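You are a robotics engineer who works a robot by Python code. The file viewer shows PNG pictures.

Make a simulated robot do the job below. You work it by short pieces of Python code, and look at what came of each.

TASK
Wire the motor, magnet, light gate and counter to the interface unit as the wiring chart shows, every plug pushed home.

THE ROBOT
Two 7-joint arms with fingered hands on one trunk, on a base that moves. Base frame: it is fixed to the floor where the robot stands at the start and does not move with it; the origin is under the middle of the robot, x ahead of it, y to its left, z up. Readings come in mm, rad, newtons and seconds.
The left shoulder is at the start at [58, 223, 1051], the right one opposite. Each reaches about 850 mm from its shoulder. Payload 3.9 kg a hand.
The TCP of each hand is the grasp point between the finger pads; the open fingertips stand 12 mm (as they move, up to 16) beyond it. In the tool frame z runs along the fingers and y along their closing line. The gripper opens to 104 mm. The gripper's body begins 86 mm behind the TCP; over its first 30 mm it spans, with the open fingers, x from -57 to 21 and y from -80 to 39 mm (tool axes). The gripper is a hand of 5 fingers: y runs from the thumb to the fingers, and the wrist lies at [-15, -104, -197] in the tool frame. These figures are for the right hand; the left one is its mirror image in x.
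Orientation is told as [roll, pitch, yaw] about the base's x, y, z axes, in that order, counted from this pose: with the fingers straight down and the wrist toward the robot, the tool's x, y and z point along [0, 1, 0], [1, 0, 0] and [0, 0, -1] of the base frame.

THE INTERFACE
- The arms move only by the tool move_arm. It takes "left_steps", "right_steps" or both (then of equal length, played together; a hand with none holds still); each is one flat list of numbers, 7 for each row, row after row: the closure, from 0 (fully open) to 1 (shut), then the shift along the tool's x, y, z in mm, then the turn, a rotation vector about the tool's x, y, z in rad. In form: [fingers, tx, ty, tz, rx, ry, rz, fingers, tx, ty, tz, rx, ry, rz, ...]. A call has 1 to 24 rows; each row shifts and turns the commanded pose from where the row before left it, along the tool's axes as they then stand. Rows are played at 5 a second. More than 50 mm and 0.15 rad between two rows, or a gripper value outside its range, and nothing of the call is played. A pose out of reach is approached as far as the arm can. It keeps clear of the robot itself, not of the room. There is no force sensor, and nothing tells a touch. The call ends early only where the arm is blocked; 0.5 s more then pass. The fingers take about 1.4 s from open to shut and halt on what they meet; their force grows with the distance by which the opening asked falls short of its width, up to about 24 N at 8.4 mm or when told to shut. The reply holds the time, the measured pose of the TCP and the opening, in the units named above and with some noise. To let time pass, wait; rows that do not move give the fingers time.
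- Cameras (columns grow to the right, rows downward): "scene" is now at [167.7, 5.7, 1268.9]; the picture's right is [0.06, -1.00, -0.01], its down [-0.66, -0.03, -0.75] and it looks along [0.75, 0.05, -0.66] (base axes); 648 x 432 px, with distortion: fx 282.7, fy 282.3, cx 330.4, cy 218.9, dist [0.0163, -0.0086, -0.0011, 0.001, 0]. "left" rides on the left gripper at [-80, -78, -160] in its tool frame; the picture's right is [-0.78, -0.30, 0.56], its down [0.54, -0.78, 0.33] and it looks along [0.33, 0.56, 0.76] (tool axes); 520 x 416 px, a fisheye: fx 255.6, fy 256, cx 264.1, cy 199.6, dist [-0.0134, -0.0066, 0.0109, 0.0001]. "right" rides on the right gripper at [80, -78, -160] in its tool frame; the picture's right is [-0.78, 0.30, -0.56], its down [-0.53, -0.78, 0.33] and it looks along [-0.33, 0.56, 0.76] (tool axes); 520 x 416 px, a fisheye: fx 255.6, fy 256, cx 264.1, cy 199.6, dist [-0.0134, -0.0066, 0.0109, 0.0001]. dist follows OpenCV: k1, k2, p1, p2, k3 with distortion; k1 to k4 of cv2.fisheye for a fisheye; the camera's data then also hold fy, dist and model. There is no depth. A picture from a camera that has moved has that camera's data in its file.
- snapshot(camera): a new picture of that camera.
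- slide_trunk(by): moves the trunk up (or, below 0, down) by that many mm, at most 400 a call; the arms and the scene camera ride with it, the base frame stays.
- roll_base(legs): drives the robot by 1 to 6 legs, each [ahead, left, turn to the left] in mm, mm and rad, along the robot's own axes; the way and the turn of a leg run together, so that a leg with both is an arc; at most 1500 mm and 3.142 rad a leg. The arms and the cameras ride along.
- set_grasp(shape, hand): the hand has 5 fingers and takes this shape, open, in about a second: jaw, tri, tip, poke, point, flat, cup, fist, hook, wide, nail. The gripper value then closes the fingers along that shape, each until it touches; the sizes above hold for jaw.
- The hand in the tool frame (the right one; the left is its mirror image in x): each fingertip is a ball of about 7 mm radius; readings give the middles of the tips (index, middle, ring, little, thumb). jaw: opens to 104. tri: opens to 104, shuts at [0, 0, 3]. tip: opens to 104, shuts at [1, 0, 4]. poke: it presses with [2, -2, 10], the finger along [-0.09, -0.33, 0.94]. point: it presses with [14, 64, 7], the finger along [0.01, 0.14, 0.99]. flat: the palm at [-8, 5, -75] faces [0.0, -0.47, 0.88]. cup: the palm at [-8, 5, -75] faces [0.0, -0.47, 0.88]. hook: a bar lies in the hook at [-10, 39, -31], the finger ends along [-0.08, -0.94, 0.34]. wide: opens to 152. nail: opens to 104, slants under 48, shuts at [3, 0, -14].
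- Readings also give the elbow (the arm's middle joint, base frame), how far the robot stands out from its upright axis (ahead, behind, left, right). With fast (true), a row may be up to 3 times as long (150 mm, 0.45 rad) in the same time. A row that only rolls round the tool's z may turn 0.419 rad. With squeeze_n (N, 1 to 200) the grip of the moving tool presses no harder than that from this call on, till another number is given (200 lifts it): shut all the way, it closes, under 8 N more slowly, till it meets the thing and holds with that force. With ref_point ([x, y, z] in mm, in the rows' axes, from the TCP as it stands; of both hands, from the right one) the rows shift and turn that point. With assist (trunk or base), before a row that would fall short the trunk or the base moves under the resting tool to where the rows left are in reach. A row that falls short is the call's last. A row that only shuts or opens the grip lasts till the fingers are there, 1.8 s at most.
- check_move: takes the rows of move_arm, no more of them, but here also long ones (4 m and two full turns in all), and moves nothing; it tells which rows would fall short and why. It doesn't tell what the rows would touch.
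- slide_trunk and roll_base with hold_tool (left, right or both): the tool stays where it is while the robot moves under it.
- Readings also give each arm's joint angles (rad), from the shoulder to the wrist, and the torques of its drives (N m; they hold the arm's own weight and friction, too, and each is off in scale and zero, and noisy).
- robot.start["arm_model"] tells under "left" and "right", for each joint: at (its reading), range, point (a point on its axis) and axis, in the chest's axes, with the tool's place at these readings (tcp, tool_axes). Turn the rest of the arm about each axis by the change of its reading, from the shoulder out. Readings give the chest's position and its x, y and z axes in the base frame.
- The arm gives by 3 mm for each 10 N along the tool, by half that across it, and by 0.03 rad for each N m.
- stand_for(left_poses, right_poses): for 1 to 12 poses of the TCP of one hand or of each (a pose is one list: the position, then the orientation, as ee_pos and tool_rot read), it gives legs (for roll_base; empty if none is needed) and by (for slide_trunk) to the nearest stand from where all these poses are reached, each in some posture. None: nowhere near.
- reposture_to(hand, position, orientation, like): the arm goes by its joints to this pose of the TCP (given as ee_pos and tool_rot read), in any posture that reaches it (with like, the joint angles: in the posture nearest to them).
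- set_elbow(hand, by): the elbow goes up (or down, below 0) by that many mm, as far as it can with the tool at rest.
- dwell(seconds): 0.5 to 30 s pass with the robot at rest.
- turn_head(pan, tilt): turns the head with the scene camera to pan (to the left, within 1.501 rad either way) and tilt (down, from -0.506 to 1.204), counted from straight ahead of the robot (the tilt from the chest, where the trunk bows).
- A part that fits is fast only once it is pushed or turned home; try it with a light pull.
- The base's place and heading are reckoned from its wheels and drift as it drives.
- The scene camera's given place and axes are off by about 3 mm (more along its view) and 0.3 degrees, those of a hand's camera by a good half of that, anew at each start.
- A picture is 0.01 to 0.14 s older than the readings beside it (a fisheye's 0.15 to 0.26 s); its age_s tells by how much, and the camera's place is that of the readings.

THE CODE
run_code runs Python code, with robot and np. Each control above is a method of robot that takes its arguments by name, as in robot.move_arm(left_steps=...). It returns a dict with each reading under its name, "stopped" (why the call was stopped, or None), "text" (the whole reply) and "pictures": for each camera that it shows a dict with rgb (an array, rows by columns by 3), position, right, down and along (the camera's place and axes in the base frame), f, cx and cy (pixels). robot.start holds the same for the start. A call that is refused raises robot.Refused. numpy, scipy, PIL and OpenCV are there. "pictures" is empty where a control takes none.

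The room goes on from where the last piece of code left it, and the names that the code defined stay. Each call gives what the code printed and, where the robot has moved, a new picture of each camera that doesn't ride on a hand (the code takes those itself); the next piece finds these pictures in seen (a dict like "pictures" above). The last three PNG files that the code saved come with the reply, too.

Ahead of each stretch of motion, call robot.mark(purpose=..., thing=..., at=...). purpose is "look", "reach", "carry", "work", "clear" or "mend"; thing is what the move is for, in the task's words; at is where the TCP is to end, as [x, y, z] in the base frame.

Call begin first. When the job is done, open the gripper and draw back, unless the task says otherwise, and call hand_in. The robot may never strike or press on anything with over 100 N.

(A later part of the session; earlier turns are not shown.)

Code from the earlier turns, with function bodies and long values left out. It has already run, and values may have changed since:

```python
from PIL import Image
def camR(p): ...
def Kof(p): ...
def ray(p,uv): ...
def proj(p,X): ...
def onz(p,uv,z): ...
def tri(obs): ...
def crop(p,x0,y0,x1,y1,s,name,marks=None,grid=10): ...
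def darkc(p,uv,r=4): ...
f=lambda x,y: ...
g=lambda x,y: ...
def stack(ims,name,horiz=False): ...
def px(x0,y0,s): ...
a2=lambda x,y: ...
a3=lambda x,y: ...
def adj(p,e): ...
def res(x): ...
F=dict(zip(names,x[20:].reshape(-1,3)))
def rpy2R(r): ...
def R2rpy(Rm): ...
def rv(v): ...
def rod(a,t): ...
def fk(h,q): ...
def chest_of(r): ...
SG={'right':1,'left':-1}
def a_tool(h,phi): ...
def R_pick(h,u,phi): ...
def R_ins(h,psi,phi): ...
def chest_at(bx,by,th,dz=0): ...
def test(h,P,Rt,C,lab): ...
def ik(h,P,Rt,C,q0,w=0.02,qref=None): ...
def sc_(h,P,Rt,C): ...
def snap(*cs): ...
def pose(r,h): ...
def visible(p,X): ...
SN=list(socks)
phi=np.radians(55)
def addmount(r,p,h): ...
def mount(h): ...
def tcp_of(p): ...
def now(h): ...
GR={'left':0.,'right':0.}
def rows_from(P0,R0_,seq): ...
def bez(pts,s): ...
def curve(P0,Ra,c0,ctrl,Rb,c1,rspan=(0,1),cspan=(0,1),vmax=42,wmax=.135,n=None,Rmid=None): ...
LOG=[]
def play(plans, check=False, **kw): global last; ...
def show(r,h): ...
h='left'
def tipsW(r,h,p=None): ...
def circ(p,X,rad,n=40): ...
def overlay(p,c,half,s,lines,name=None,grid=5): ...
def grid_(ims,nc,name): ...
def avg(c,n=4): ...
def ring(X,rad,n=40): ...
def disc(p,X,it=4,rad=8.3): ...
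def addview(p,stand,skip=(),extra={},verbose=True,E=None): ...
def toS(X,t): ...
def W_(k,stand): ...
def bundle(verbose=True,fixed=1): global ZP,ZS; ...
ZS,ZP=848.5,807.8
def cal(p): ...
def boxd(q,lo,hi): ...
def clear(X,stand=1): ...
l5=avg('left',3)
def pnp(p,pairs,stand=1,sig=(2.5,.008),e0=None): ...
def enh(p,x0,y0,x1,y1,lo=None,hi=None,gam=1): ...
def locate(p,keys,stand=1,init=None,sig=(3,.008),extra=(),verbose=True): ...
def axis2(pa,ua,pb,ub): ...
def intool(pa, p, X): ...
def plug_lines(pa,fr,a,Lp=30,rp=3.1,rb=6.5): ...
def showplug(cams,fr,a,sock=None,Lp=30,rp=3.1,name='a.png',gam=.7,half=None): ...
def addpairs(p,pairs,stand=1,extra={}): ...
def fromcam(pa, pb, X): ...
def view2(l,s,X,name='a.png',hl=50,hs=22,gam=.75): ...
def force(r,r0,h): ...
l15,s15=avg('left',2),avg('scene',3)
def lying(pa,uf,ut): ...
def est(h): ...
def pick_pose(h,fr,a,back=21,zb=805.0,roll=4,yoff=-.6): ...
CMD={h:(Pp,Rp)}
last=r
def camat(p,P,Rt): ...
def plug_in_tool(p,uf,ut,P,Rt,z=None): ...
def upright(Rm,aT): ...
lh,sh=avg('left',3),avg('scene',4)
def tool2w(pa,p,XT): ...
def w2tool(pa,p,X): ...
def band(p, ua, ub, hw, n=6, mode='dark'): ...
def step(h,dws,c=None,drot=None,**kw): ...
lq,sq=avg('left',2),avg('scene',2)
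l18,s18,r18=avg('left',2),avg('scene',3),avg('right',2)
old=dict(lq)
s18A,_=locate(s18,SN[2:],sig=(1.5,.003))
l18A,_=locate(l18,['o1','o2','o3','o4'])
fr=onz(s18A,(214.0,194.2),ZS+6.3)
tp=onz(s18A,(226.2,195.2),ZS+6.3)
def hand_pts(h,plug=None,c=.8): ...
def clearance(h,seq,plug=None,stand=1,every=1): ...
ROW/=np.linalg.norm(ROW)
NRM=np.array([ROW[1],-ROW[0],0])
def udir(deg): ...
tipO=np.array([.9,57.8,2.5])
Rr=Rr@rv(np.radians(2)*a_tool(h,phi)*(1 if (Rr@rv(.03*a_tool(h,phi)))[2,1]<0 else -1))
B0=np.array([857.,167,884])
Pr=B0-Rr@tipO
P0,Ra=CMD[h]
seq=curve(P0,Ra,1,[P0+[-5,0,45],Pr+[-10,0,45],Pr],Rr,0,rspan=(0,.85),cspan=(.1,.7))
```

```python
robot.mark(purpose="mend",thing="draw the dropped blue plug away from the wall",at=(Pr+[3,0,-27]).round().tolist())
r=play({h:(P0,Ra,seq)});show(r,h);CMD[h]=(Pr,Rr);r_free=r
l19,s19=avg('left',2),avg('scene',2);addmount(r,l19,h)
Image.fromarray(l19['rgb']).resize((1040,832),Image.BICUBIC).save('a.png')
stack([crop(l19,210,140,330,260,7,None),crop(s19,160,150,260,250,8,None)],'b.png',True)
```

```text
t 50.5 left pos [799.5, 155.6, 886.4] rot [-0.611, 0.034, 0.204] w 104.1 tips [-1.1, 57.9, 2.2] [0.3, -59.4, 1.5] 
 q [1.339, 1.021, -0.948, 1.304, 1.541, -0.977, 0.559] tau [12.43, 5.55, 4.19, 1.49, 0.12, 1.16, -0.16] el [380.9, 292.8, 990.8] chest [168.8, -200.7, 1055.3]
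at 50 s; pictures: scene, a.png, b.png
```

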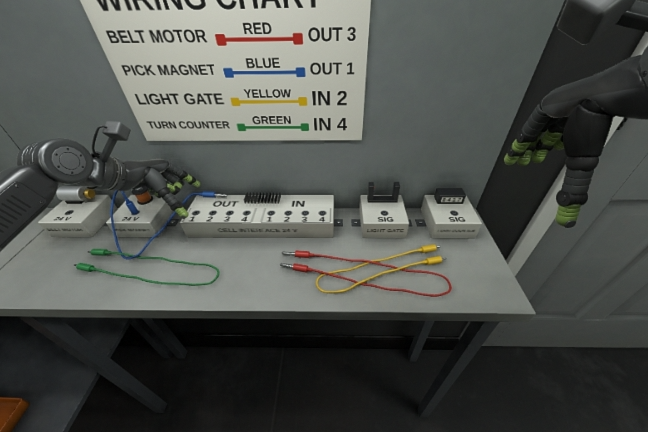

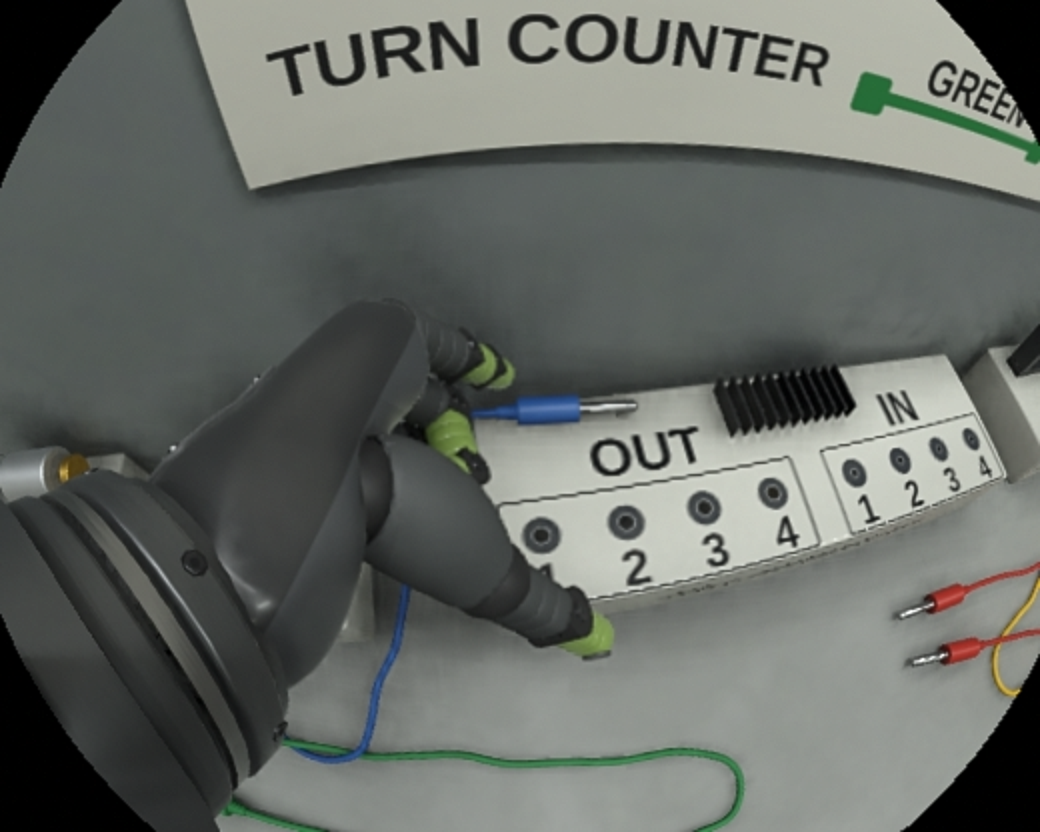

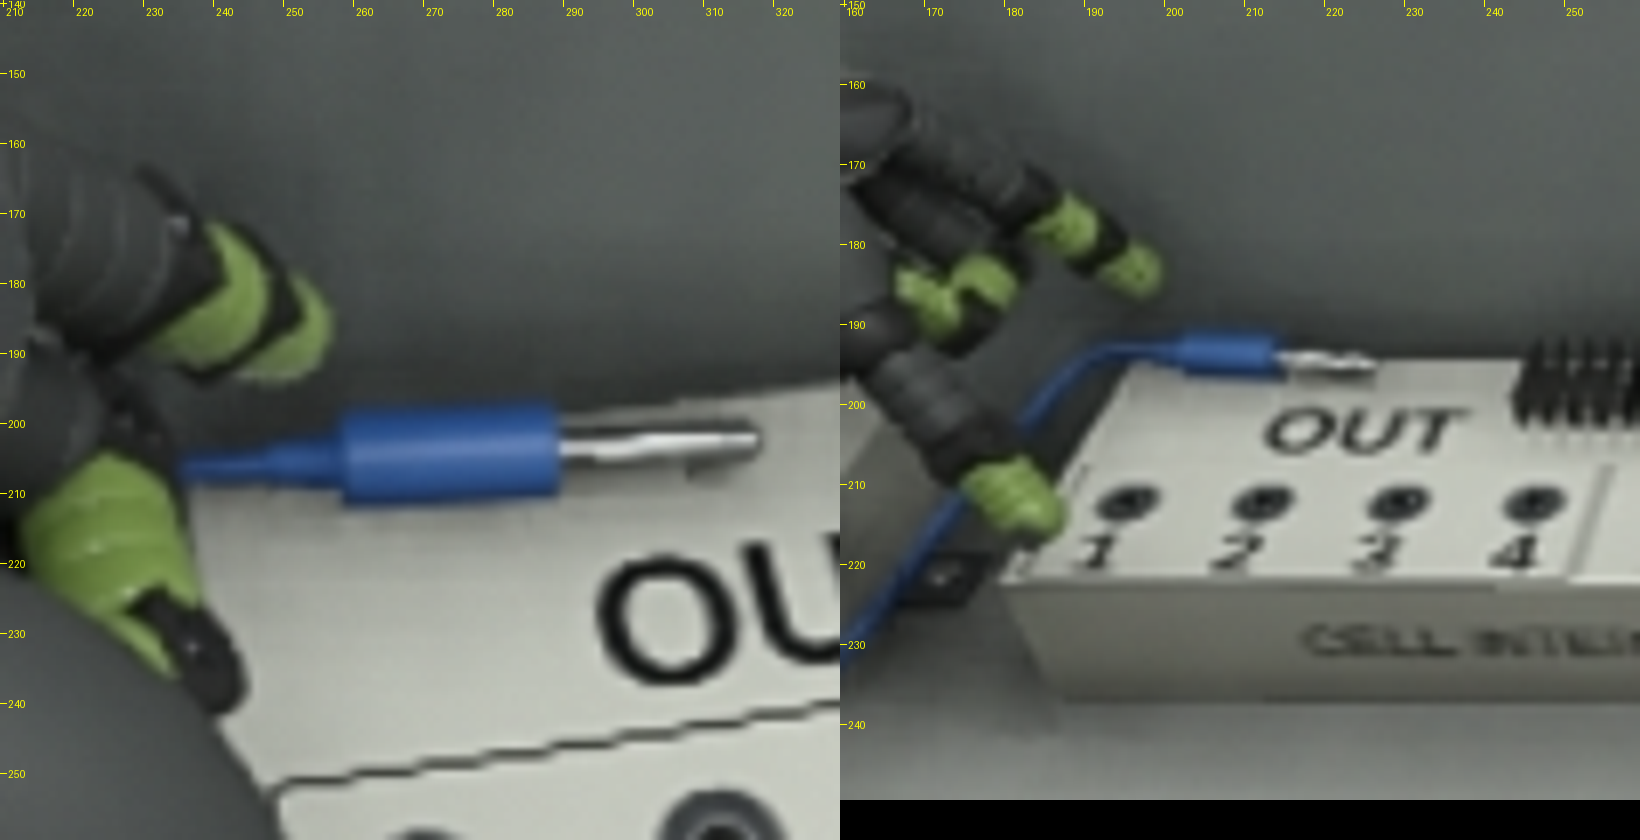

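```python
l19A,pr19=locate(l19,SN[2:10]);s19A,prs19=locate(s19,SN[2:],sig=(1.5,.003))
PL={}
for n,a_,b_,c_ in [('rear',(202.2,193.8),(307.7,270),(258.6,205.2)),('front',(214.0,194.2),(295.3,245),(289.2,203.7)),('tip',(226.2,195.2),(283,221.5),(318.3,202.2))]:
    X,e=tri([(s18A,a_),(l18A,b_),(l19A,c_)]);PL[n]=X;print(n,X,e,(X-F['o4'])@NRM)
ball=tool2w(l19A,l19,np.array(last['left_fingertips'][0]));print('ball',ball,(ball-F['o4'])@NRM,tipsW(last,h))
print('box corner',onz(l19A,g(945,355),ZS),(onz(l19A,(330,194),ZS)-F['o4'])@NRM, 'left edge',onz(l19A,(237,215),ZS),onz(l19A,(247,250),ZS))
print(tri([(s19A,(196.5,183.3)),(l19A,(250,186.8))]))
```

```text
left d [ 0.78 -0.57 -1.6   0.02 -1.07 -0.63] {'o1': [0.0, 0.0], 'o2': [-0.1, -0.1], 'o3': [0.0, 0.1], 'o4': [0.1, -0.0], 'i1': [0.0, -0.0], 'i2': [-0.0, 0.0], 'i3': [-0.0, 0.0], 'i4': [-0.0, -0.0]}
scene d [-0.24  0.01  0.26 -0.03  0.43  0.02] {'o1': [0.0, -0.0], 'o2': [0.0, -0.0], 'o3': [0.0, -0.0], 'o4': [-0.0, 0.0], 'i1': [-0.0, 0.0], 'i2': [-0.0, 0.0], 'i3': [0.0, -0.0], 'i4': [-0.0, -0.0], 'gate': [-0.0, 0.0], 'counter': [0.0, -0.0]}
rear [853.28 158.6  856.8 ] [array([0.3, 0.1]), array([-0.5,  0.4]), array([-0.4,  0.5])] 60.04049149282021
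front [851.27 128.66 858.62] [array([ 0. , -0.1]), array([0. , 0.3]), array([0.1, 0.3])] 56.563616665937914
tip [848.94  98.59 860.18] [array([-0.5, -0.6]), array([1.6, 0.3]), array([1.8, 0.5])] 52.75648960125782
ball [857.58 165.1  884.93] 64.65149091978061 [[856.57 165.2  883.26]
 [741.44 142.96 887.02]]
box corner [ 876.59 -155.37  847.89] 69.10981950955208 left edge [850.03 180.03 847.89] [812.18 172.49 847.89]
(array([856.04, 165.01, 884.95]), [array([-0. ,  0.1]), array([ 0.1, -0.2])])
at 50 s; pictures: none, as the robot has not moved
```

```python
r=step(h,[[2.5,1,-8],[.9,.8,-8],[0,0,-6],[0,0,-4],[0,0,-2]])
l20,s20=avg('left',2),avg('scene',2)
l20=avg('left',2)
stack([crop(l20,210,140,330,260,7,None),crop(s20,160,150,260,250,8,None)],'b.png',True)
```

```text
moved [  4.6   1.9 -24.1] asked [  3.4   1.8 -28. ] lag [0.26 0.01 1.72] F [ 0.39 -1.05 -3.92]
t 51.9 left pos [804.1, 157.5, 862.3] rot [-0.613, 0.023, 0.207] w 100.5 tips [-1.6, 54.6, 3.4] [0.3, -59.4, 1.5] 
 q [1.311, 1.016, -0.983, 1.276, 1.562, -0.909, 0.522] tau [10.05, 4.09, 2.8, 1.19, -0.03, 0.65, -0.19] el [380.2, 294.1, 983.8] chest [168.0, -201.4, 1055.2]
at 52 s; pictures: scene, b.png
```

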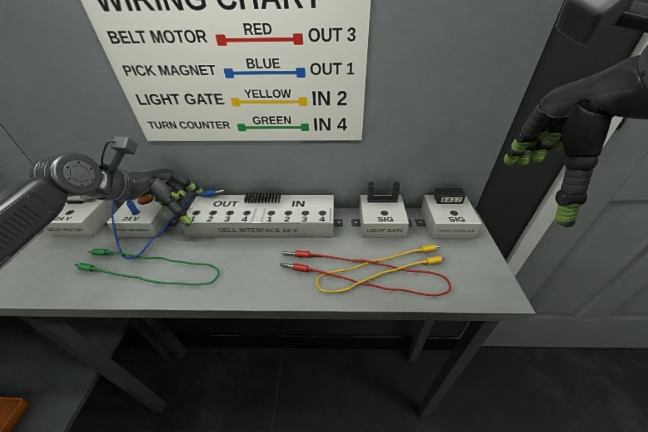

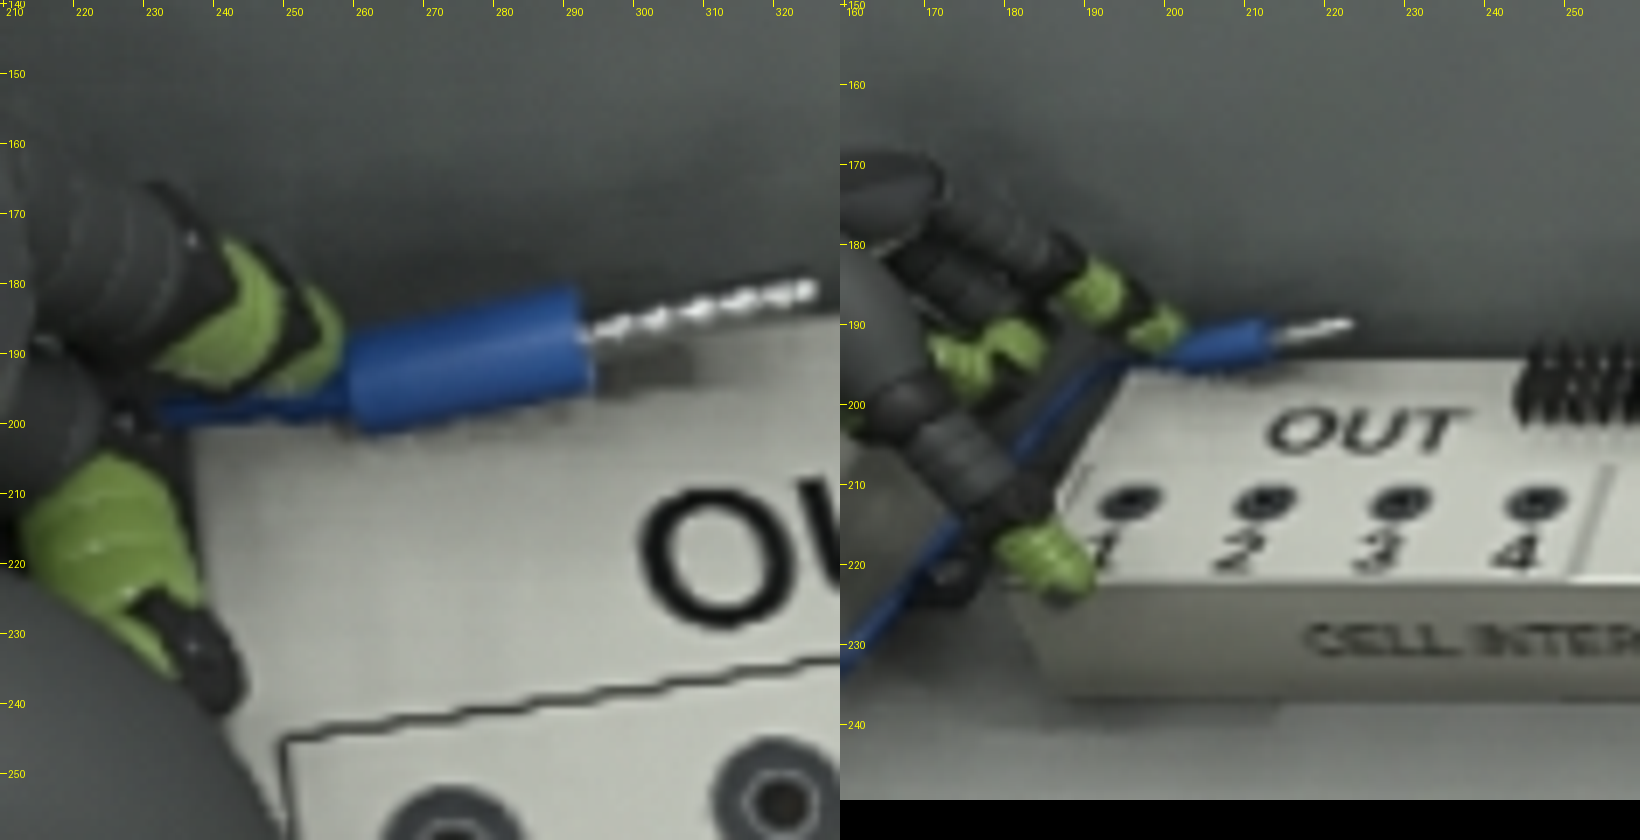

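```python
P0,Ra=CMD[h];Bc=P0+Ra@tipO
path=[(-6,0,0,13),(-13,-1,0,16),(-20,-2.5,0,20),(-27,-4.5,0,24),(-32,-6.5,0,27)]
seq=[]
for dx,dy,dz,yw in path:
    Rn=rv([0,0,np.radians(yw-12)])@Ra;seq.append((Bc+[dx,dy,dz]-Rn@tipO,Rn,0))
r=play({h:(P0,Ra,seq)});CMD[h]=seq[-1][:2];show(r,h);print(force(r,r_free,h)[0],tipsW(r,h))
s21=avg('scene',2);l21=avg('left',2);l21=avg('left',2)
stack([crop(l21,210,130,330,250,7,None),crop(s21,160,150,260,250,8,None)],'b.png',True)
```

```text
t 53.6 left pos [777.5, 138.4, 861.5] rot [-0.603, 0.027, 0.468] w 97.4 tips [-0.5, 60.1, 1.0] [0.3, -59.4, 1.5] 
 q [1.269, 1.129, -1.037, 1.63, 1.148, -0.88, 1.19] tau [9.61, 4.4, 3.08, 0.91, 0.34, -0.1, -0.3] el [347.2, 312.5, 991.1] chest [169.5, -199.5, 1056.2]
[-4.21  0.84 -3.46] [[831.55 164.62 859.34]
 [724.74 111.06 861.7 ]]
at 55 s; pictures: scene, b.png
```

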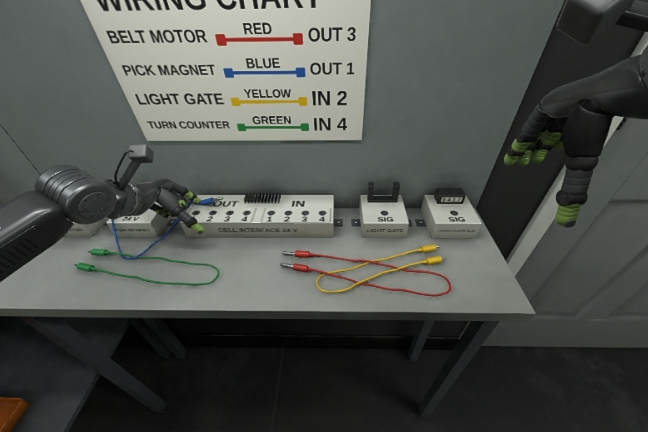

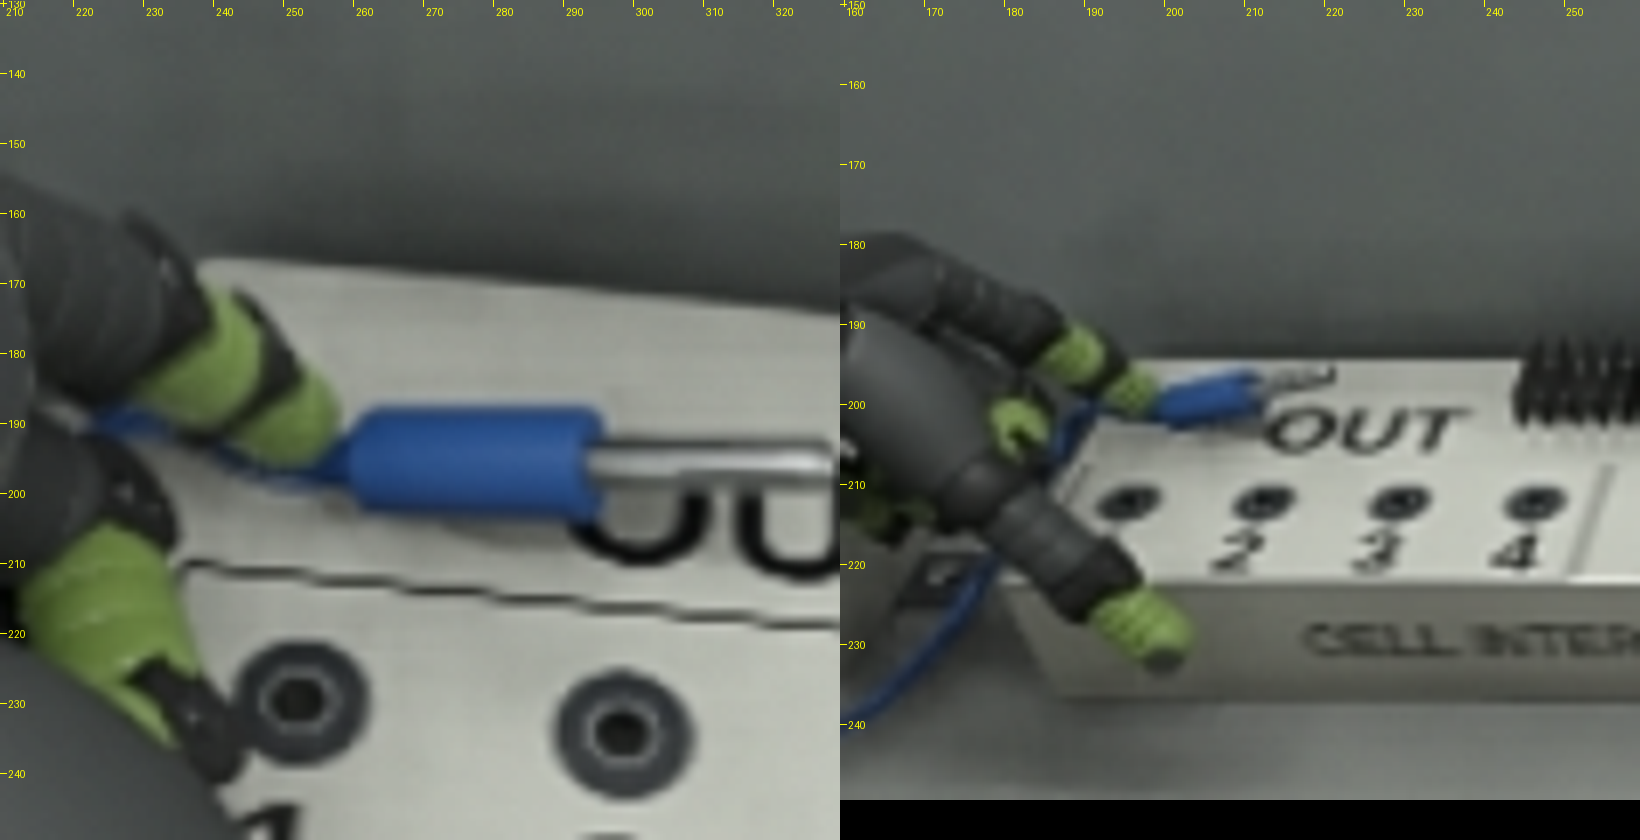

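```python
P0,Ra=CMD[h]
seq=[(P0+[-6,-2,0],Ra,0),(P0+[-12,-4,0],Ra,0),(P0+[-16,-5,0],Ra,0),(P0+[-14,-5,7],Ra,0),(P0+[-8,-4,20],Ra,0)]
# expected plug after the drag
G_=np.array([811,146,854.4]);Ph,Rh=pick_pose(h,G_+21*udir(18),udir(18),zb=883,roll=0)
seq+=curve(seq[-1][0],Ra,0,[P0+[5,-2,36],Ph],Rh,.76,vmax=16,n=5)
clearance(h,seq)
r=play({h:(P0,Ra,seq)});CMD[h]=seq[-1][:2];show(r,h);r_free=r
s22=avg('scene',2);l22=avg('left',2);l22=avg('left',2)
stack([crop(l22,220,170,360,300,7,None),crop(s22,160,150,260,250,8,None)],'b.png',True)
```

```text
0 [771. 135. 861.] 0 [(2.0, 'tipI', 'iface'), (16.3, 'dipI', 'iface'), (18.7, 'dipR', 'iface')]
1 [765. 133. 861.] 0 [(2.0, 'tipI', 'iface'), (16.3, 'dipI', 'iface'), (18.2, 'pipR', 'iface')]
2 [761. 132. 861.] 0 [(2.0, 'tipI', 'iface'), (16.3, 'dipI', 'iface'), (17.9, 'pipR', 'iface')]
3 [763. 132. 868.] 0 [(9.0, 'tipI', 'iface'), (23.3, 'dipI', 'iface'), (24.5, 'pipR', 'iface')]
4 [769. 133. 881.] 0 [(22.0, 'tipI', 'iface'), (36.3, 'dipI', 'iface'), (37.3, 'pipR', 'iface')]
5 [773. 134. 885.] 0.12 [(26.7, 'tipI', 'iface'), (40.7, 'dipI', 'iface'), (41.8, 'pipR', 'iface')]
6 [786. 137. 890.] 0.38 [(32.2, 'tipI', 'iface'), (32.7, 'pipI', 'wall'), (34.0, 'tipT', 'iface')]
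7 [799. 143. 889.] 0.59 [(20.9, 'pipI', 'wall'), (29.7, 'pipM', 'wall'), (31.4, 'dipI', 'wall')]
8 [807. 146. 887.] 0.71 [(12.9, 'pipI', 'wall'), (20.0, 'pipM', 'wall'), (26.3, 'dipI', 'wall')]
9 [811. 148. 886.] 0.76 [(9.5, 'pipI', 'wall'), (15.9, 'pipM', 'wall'), (23.2, 'mcpL', 'magnettop')]
t 59.6 left pos [811.2, 147.5, 885.0] rot [-0.609, -0.001, 0.311] w 25.8 tips [-1.2, 15.8, 3.3] [0.5, -20.7, 3.2] 
 q [1.34, 1.028, -1.004, 1.381, 1.393, -0.89, 0.771] tau [12.24, 5.13, 4.6, 0.98, 0.1, 1.0, -0.25] el [377.3, 295.5, 991.1] chest [169.1, -201.2, 1057.8]
at 60 s; pictures: scene, b.png
```

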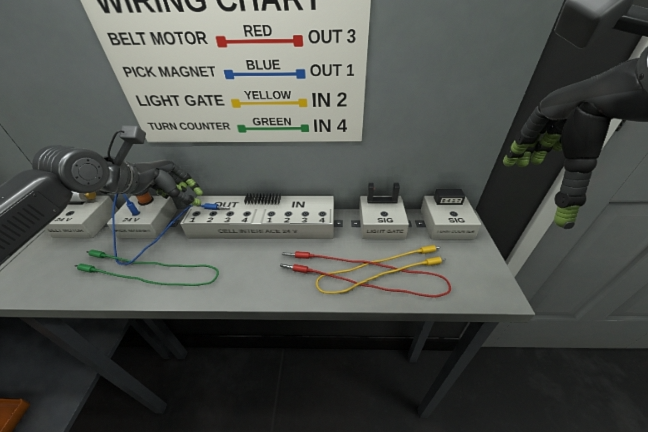

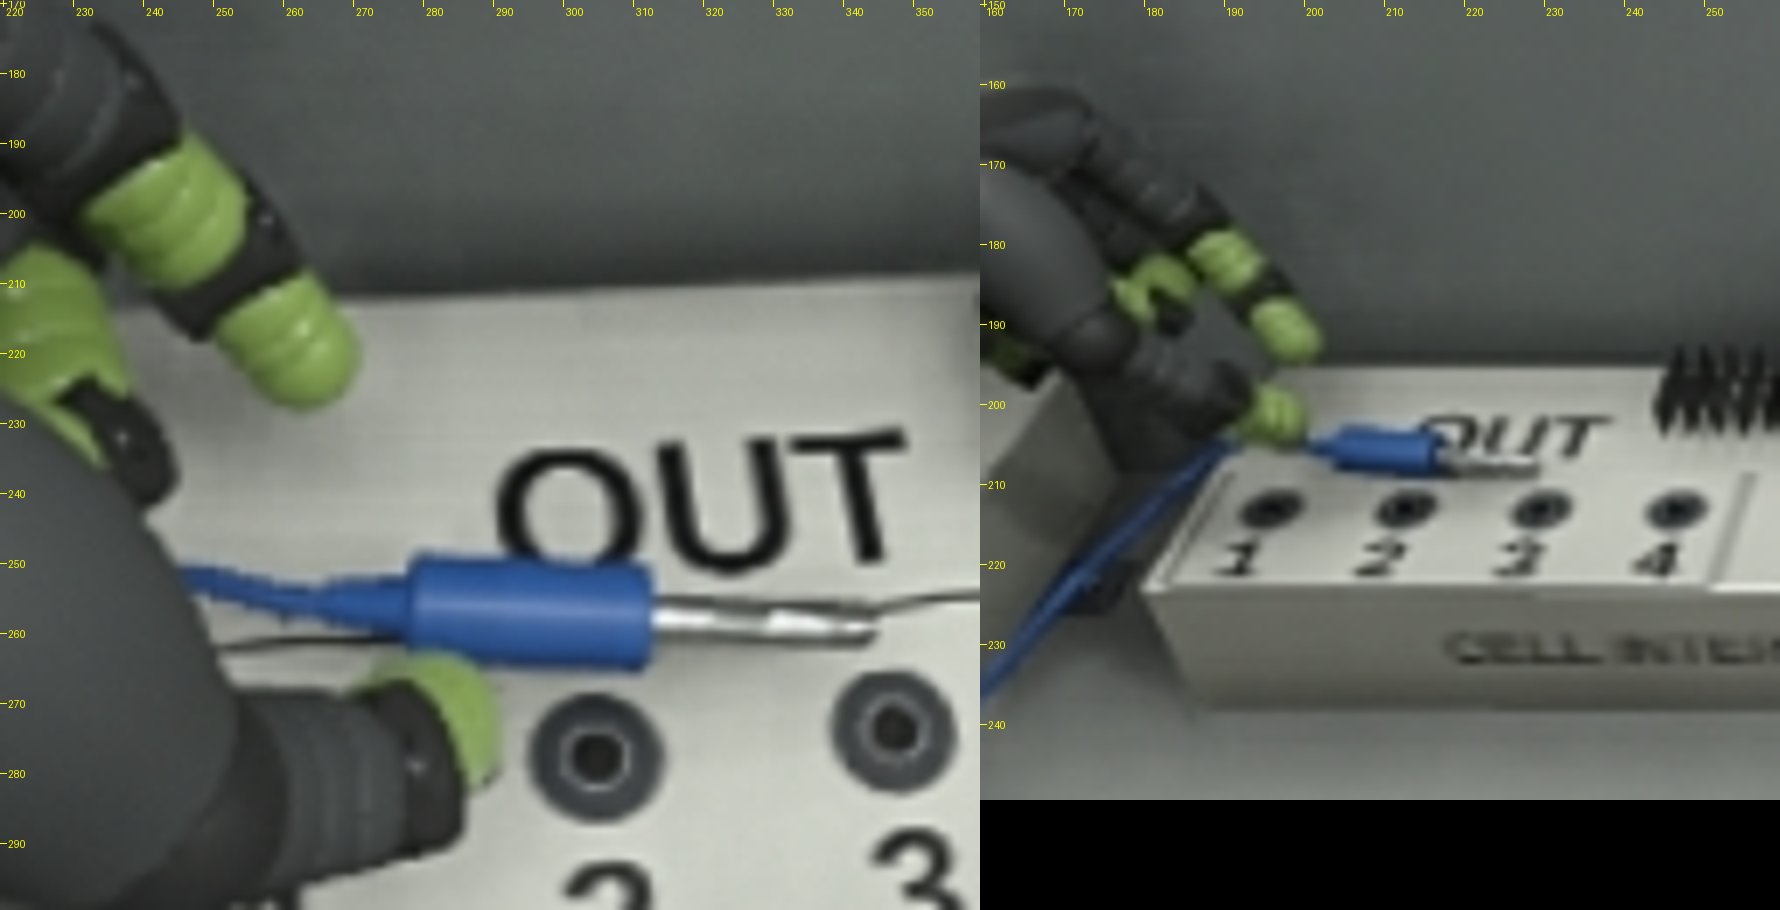

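```python
l22A,pr22=locate(l22,SN[3:10]);s22A,prs22=locate(s22,SN[2:],sig=(1.5,.003))
for n,a_,c_ in [('rear',(204.3,205.4),(278.3,256.6)),('front',(216.5,206.2),(312.3,257.5)),('tip',(229.6,207.5),(345.3,258.8))]:
    X,e=tri([(s22A,a_),(l22A,c_)]);print(n,X,e,(X-F['o4'])@NRM,onz(l22A,c_,ZS+6.5))
fr=onz(l22A,(312.3,257.5),ZS+6.5);tp=onz(l22A,(345.3,258.8),ZS+6.5);a=(tp-fr)/np.linalg.norm(tp-fr);print(a,np.linalg.norm(tp-fr))
print(tool2w(l22A,l22,np.zeros(3)),CMD[h][0],last['left_ee_pos'])
showplug([l22A,s22A],fr,a,gam=1)
```

```text
left d [ 1.51 -1.09 -1.59  0.7  -2.26 -2.95] {'o2': [-0.0, 0.1], 'o3': [0.1, -0.0], 'o4': [0.0, -0.0], 'i1': [-0.0, -0.1], 'i2': [-0.0, 0.0], 'i3': [-0.0, 0.0], 'i4': [0.0, 0.0]}
scene d [ 0.29  0.11 -0.16 -0.29 -0.27 -0.56] {'o1': [-0.0, 0.0], 'o2': [-0.1, 0.6], 'o3': [0.1, -0.0], 'o4': [0.0, -0.1], 'i1': [0.0, -0.1], 'i2': [-0.0, -0.0], 'i3': [0.0, -0.1], 'i4': [0.0, -0.0], 'gate': [-0.0, 0.0], 'counter': [0.0, 0.0]}
rear [811.38 137.35 857.64] [array([ 0.1, -0.1]), array([-0.3,  0.3])] 17.150268197044593 [813.05 136.96 854.39]
front [810.24 108.05 857.45] [array([ 0.1, -0.1]), array([-0.3,  0.3])] 14.562116533571492 [811.81 107.23 854.39]
tip [809.12  77.58 855.4 ] [array([-0.,  0.]), array([ 0. , -0.1])] 11.946323073158277 [809.5   77.27 854.39]
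[-0.08 -1.    0.  ] 30.05443697511818
[811.78 146.36 885.39] [810.97 148.04 885.79] [811.2, 147.5, 885.0]
at 60 s; pictures: a.png
```

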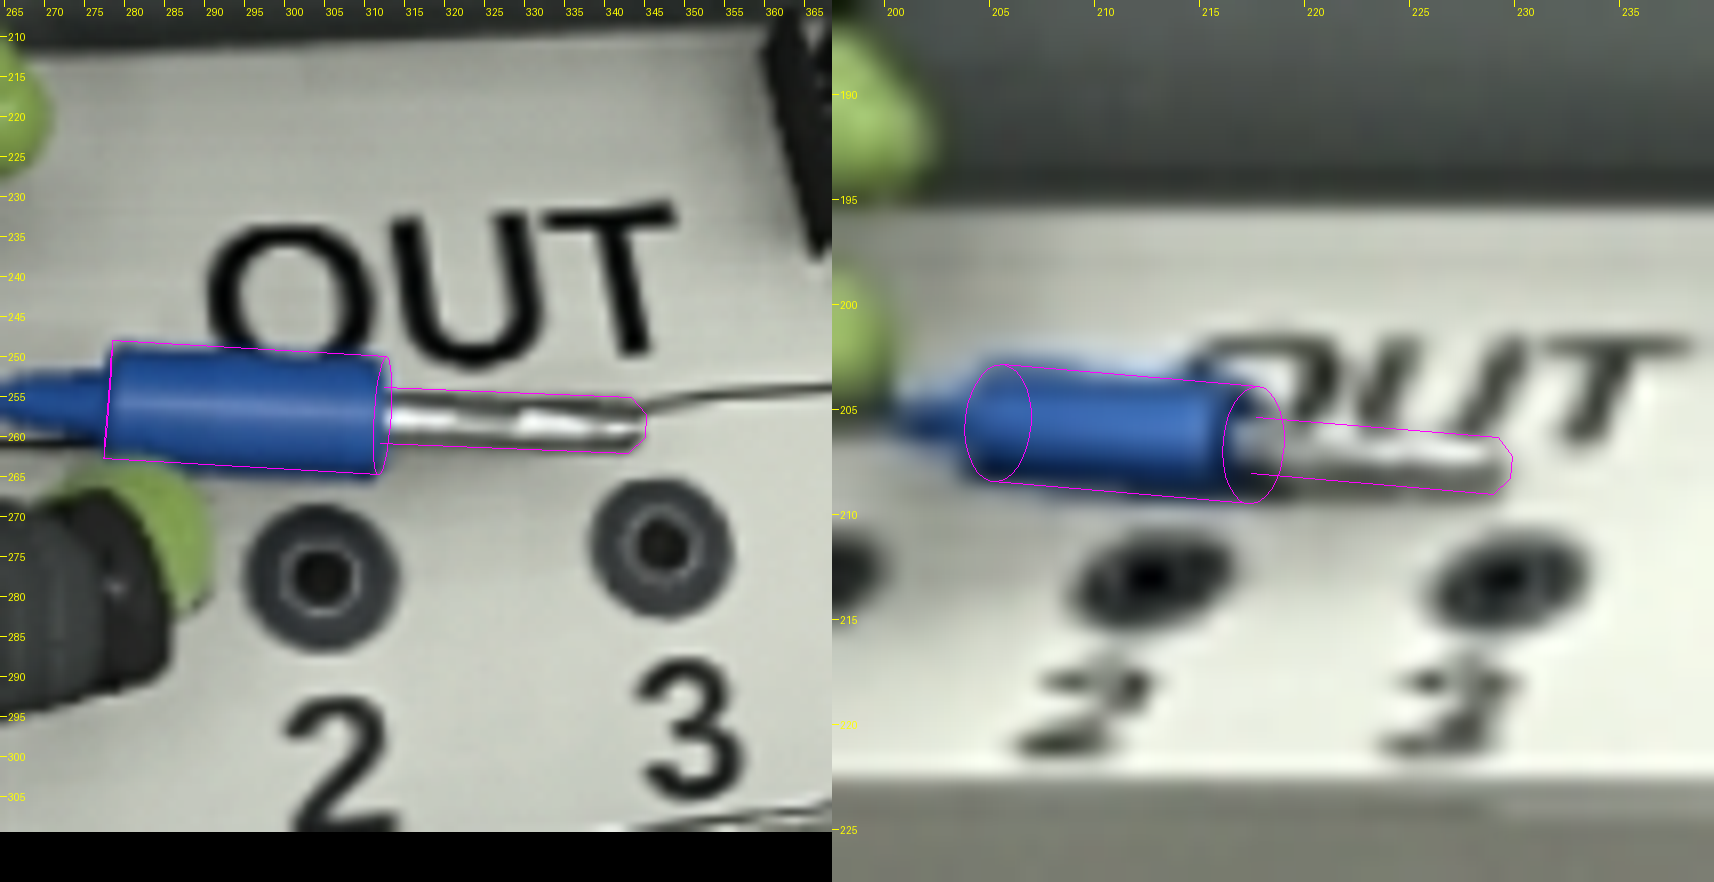

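```python
Pp,Rp=pick_pose(h,fr+[-1.0,1.2,0],a,back=19,zb=854.6,roll=0,yoff=-1.5)
P0,Ra=CMD[h]
robot.mark(purpose="mend",thing="pick the blue plug up again",at=Pp.round().tolist())
seq=curve(P0,Ra,.76,[Pp+[0,0,26],Pp+[0,0,16],Pp],Rp,.76,rspan=(0,.6),vmax=12,n=6)
clearance(h,seq)
r=play({h:(P0,Ra,seq)});CMD[h]=seq[-1][:2];show(r,h);print(force(r,r_free,h)[0],tipsW(r,h))
l23=avg('left',1);l23=avg('left',2)
r=robot.move_arm(left_steps=[1,0,0,0,0,0,0],squeeze_n=5);last=r;LOG.append(r);GR[h]=1;show(r,h);print(force(r,r_free,h)[0],tipsW(r,h))
l24=avg('left',1);l24=avg('left',2)
stack([crop(l23,240,200,340,280,9,None,grid=5),crop(l24,240,200,340,280,9,None,grid=5)],'a.png',True)
```

```text
0 [812. 143. 885.] 0.76 [(7.6, 'pipI', 'wall'), (13.4, 'pipM', 'wall'), (20.9, 'mcpI', 'wall')]
1 [813. 136. 882.] 0.76 [(4.2, 'pipI', 'wall'), (8.6, 'pipM', 'wall'), (13.9, 'pipR', 'wall')]
2 [814. 132. 877.] 0.76 [(1.7, 'pipI', 'wall'), (4.7, 'pipM', 'wall'), (7.8, 'pipR', 'wall')]
3 [814. 130. 869.] 0.76 [(0.6, 'pipI', 'wall'), (2.8, 'pipM', 'wall'), (4.5, 'pipR', 'wall')]
4 [814. 129. 861.] 0.76 [(0.6, 'pipI', 'wall'), (2.6, 'tipT', 'iface'), (2.7, 'pipM', 'wall')]
5 [814. 129. 857.] 0.76 [(-0.8, 'tipT', 'iface'), (0.1, 'tipI', 'iface'), (0.6, 'pipI', 'wall')]
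t 61.3 left pos [813.8, 129.7, 859.9] rot [-0.611, 0.001, -0.076] w 27.8 tips [-0.8, 18.8, 4.2] [-1.3, -20.8, 3.0] 
 q [1.335, 0.857, -0.909, 1.035, 1.733, -1.068, 0.082] tau [11.96, 3.55, 2.2, 1.69, 0.14, 0.15, -0.31] el [419.2, 260.8, 973.6] chest [168.6, -201.3, 1057.9]
[-2.46 -2.29 -2.87] [[832.31 125.22 856.9 ]
 [792.85 128.5  858.21]]
t 62.3 left pos [813.1, 128.5, 858.7] rot [-0.611, 0.001, -0.076] w 20.9 tips [-0.9, 12.8, 2.5] [-2.0, -12.9, 1.3] 
 q [1.333, 0.859, -0.909, 1.038, 1.733, -1.065, 0.084] tau [12.59, 4.69, 2.73, 1.52, 0.14, 0.4, -0.3] el [419.2, 260.8, 973.6] chest [168.8, -201.4, 1057.8]
[-2.13 -1.14 -1.46] [[825.7  125.36 857.16]
 [800.06 127.1  858.8 ]]
at 62 s; pictures: scene, a.png
```

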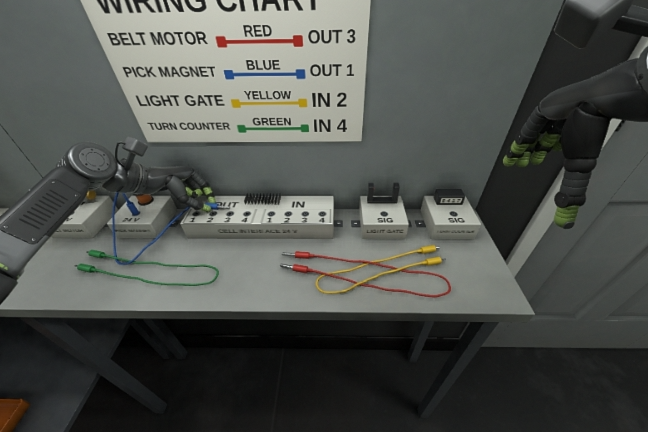

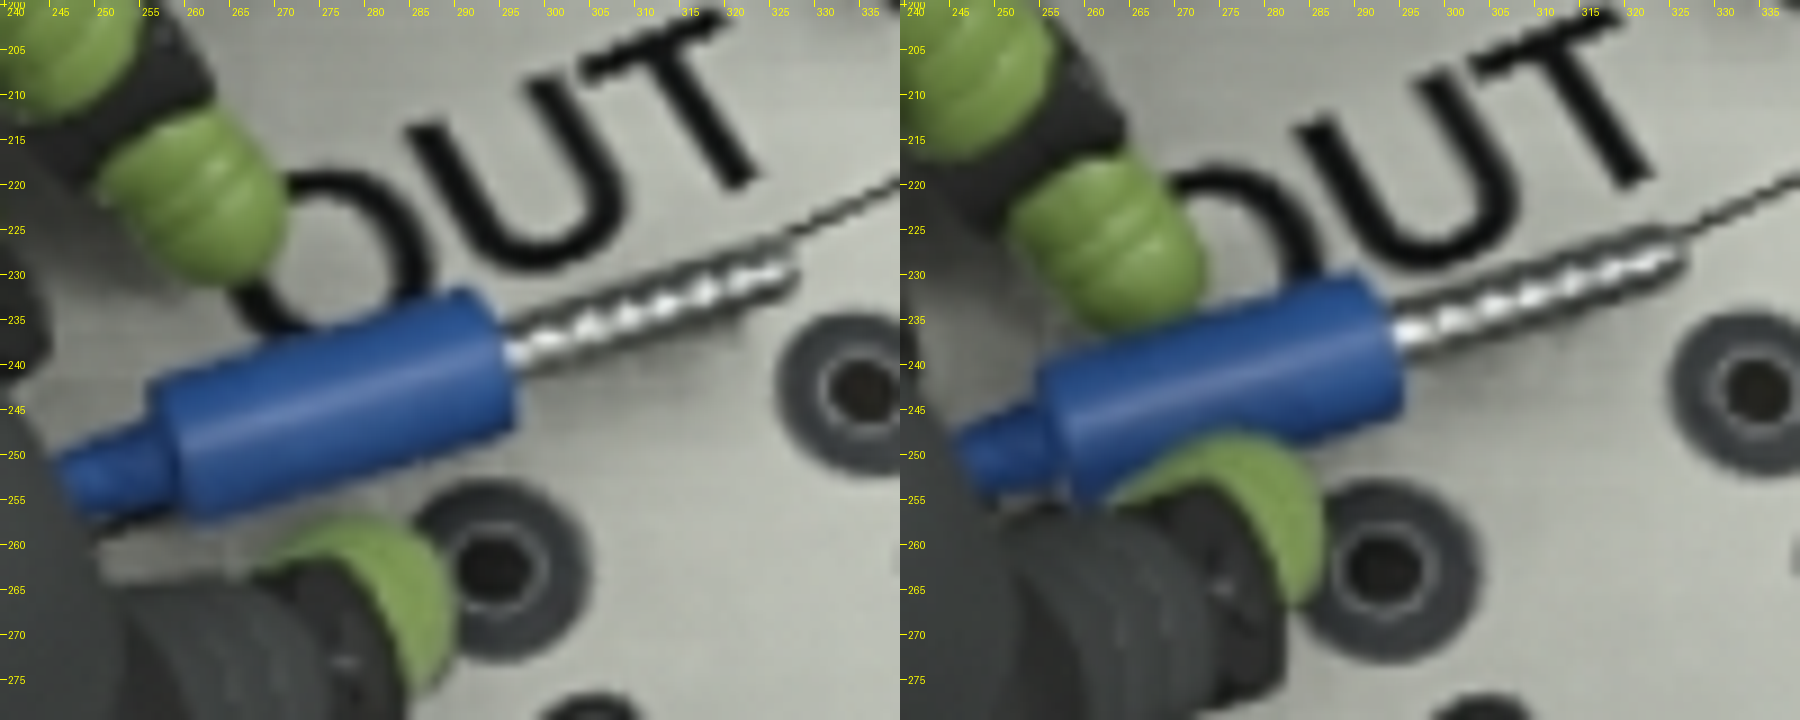

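```python
r=step(h,[[0,0,6],[-1,0,8]])
l25=avg('left',1);l25=avg('left',2);s25=avg('scene',3)
stack([crop(l25,240,200,340,280,9,None,grid=5),crop(s25,180,175,240,225,14,None,grid=5)],'a.png',True)
```

```text
moved [-1.2 -0.2 12.6] asked [-1.  0. 14.] lag [-1.02 -0.9  -0.09] F [-1.42 -1.7   0.89]
t 63.2 left pos [811.9, 128.3, 871.3] rot [-0.609, 0.004, -0.074] w 14.2 tips [-1.5, 11.8, 2.6] [0.1, -12.7, 3.1] 
 q [1.351, 0.866, -0.908, 1.052, 1.724, -1.084, 0.106] tau [14.34, 4.14, 3.58, 1.56, 0.57, 0.76, -0.24] el [419.2, 260.2, 976.2] chest [169.3, -201.3, 1057.7]
at 63 s; pictures: scene, a.png
```

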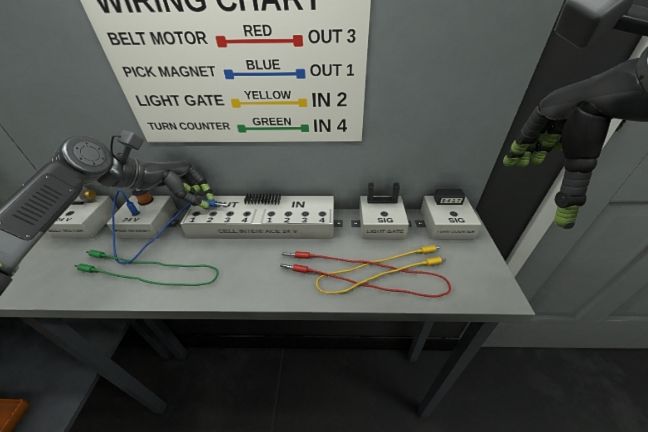

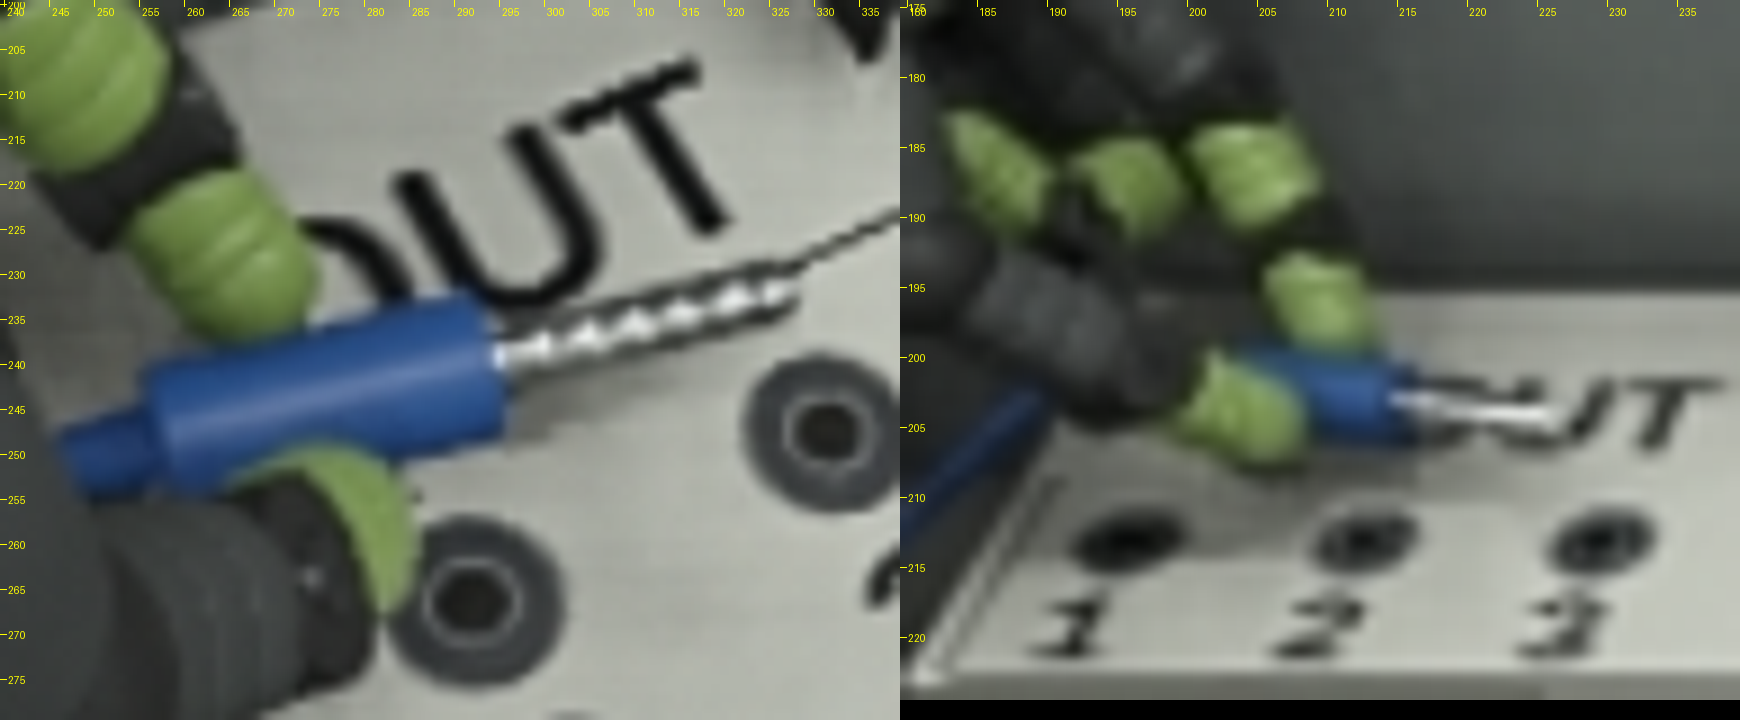

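```python
l25A,_=locate(l25,SN[3:10]);s25A,_=locate(s25,SN[2:],sig=(1.5,.003))
tp,fr=axis2(l25A,[(328.3,231.3),(293.7,239.7)],s25A,[(226,204.9),(208,202.7)]);a=(tp-fr)/np.linalg.norm(tp-fr)
print(fr,tp,a,np.linalg.norm(tp-fr))
frT,tpT=w2tool(l25A,l25,fr),w2tool(l25A,l25,tp);print(frT,tpT,(tpT-frT)/np.linalg.norm(tpT-frT))
def delta(frT,tpT,r,h):
    aT=(tpT-frT)/np.linalg.norm(tpT-frT);b=np.array(r[h+'_fingertips'])[[0,4]];d=frT-b;d=d-np.outer(d@aT,aT);n=np.cross(aT,[0,1,0]);n*=np.sign(n[2]);return d@n,(frT-b)@aT
print(delta(frT,tpT,last,h))
showplug([l25A,s25A],fr,a,gam=1)
```

```text
left d [ 0.92 -0.82 -2.05 -1.21 -2.56  0.19] {'o2': [-0.1, -0.1], 'o3': [0.1, 0.1], 'o4': [0.0, 0.0], 'i1': [0.0, 0.0], 'i2': [-0.0, -0.0], 'i3': [-0.0, 0.0], 'i4': [-0.0, -0.0]}
scene d [ 0.09  0.09 -0.08 -0.25  0.07 -0.43] {'o1': [-0.0, 0.2], 'o3': [0.1, -0.0], 'o4': [0.0, -0.0], 'i1': [0.0, -0.0], 'i2': [-0.0, 0.0], 'i3': [0.0, -0.0], 'i4': [-0.0, -0.0], 'gate': [-0.0, 0.0], 'counter': [0.0, 0.0]}
[810.85 107.17 864.07] [806.32  77.7  864.67] [-0.15 -0.99  0.02] 29.82632511701328
[-13.5   -0.69  18.66] [-38.25  -2.97  35.15] [-0.83 -0.08  0.55]
(array([6.69, 5.39]), array([19.8 , 18.97]))
at 63 s; pictures: a.png
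```

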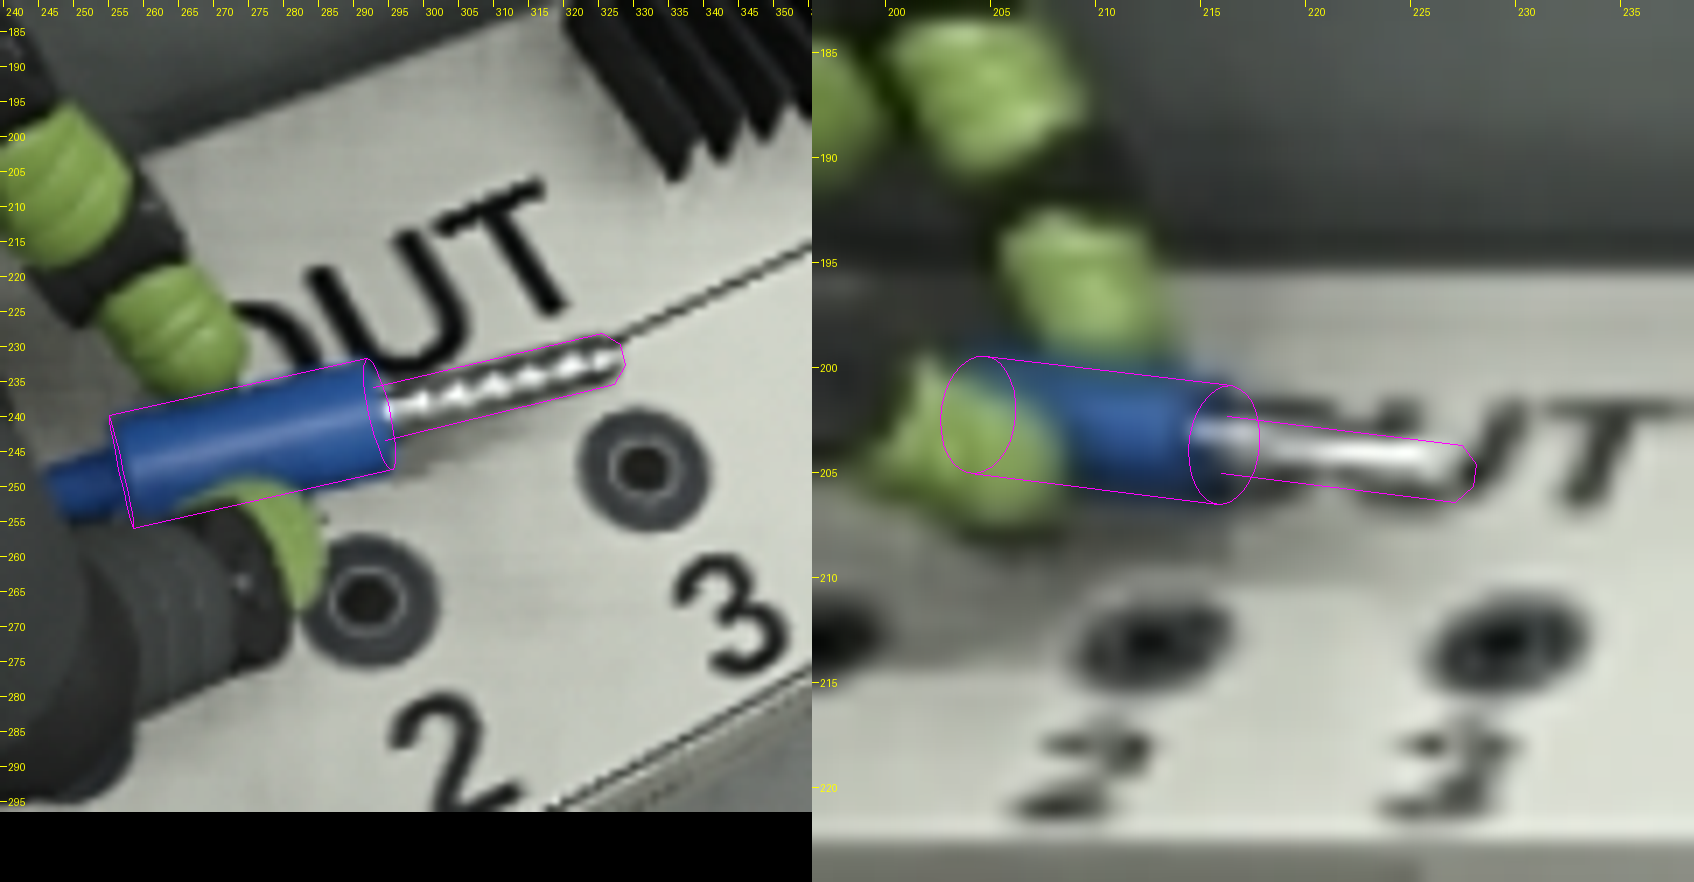

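```python
l15A,pr15=locate(l15,['motor','o1','o2'],init=[('motor',g(801,768),1),('o1',g(566,338),1)])
stack([crop(l15,330,170,430,320,6,None),crop(l5,330,170,460,320,6,None),crop(s15,100,200,200,245,8,None)],'a.png',True)
crop(lh,330,170,440,300,8,'b.png')
```

```text
left d [ 0.06  0.07  1.26 -0.19 -0.04  0.18] {'motor': [-0.0, -0.0], 'o1': [0.0, 0.0]}
at 63 s; pictures: b.png
```

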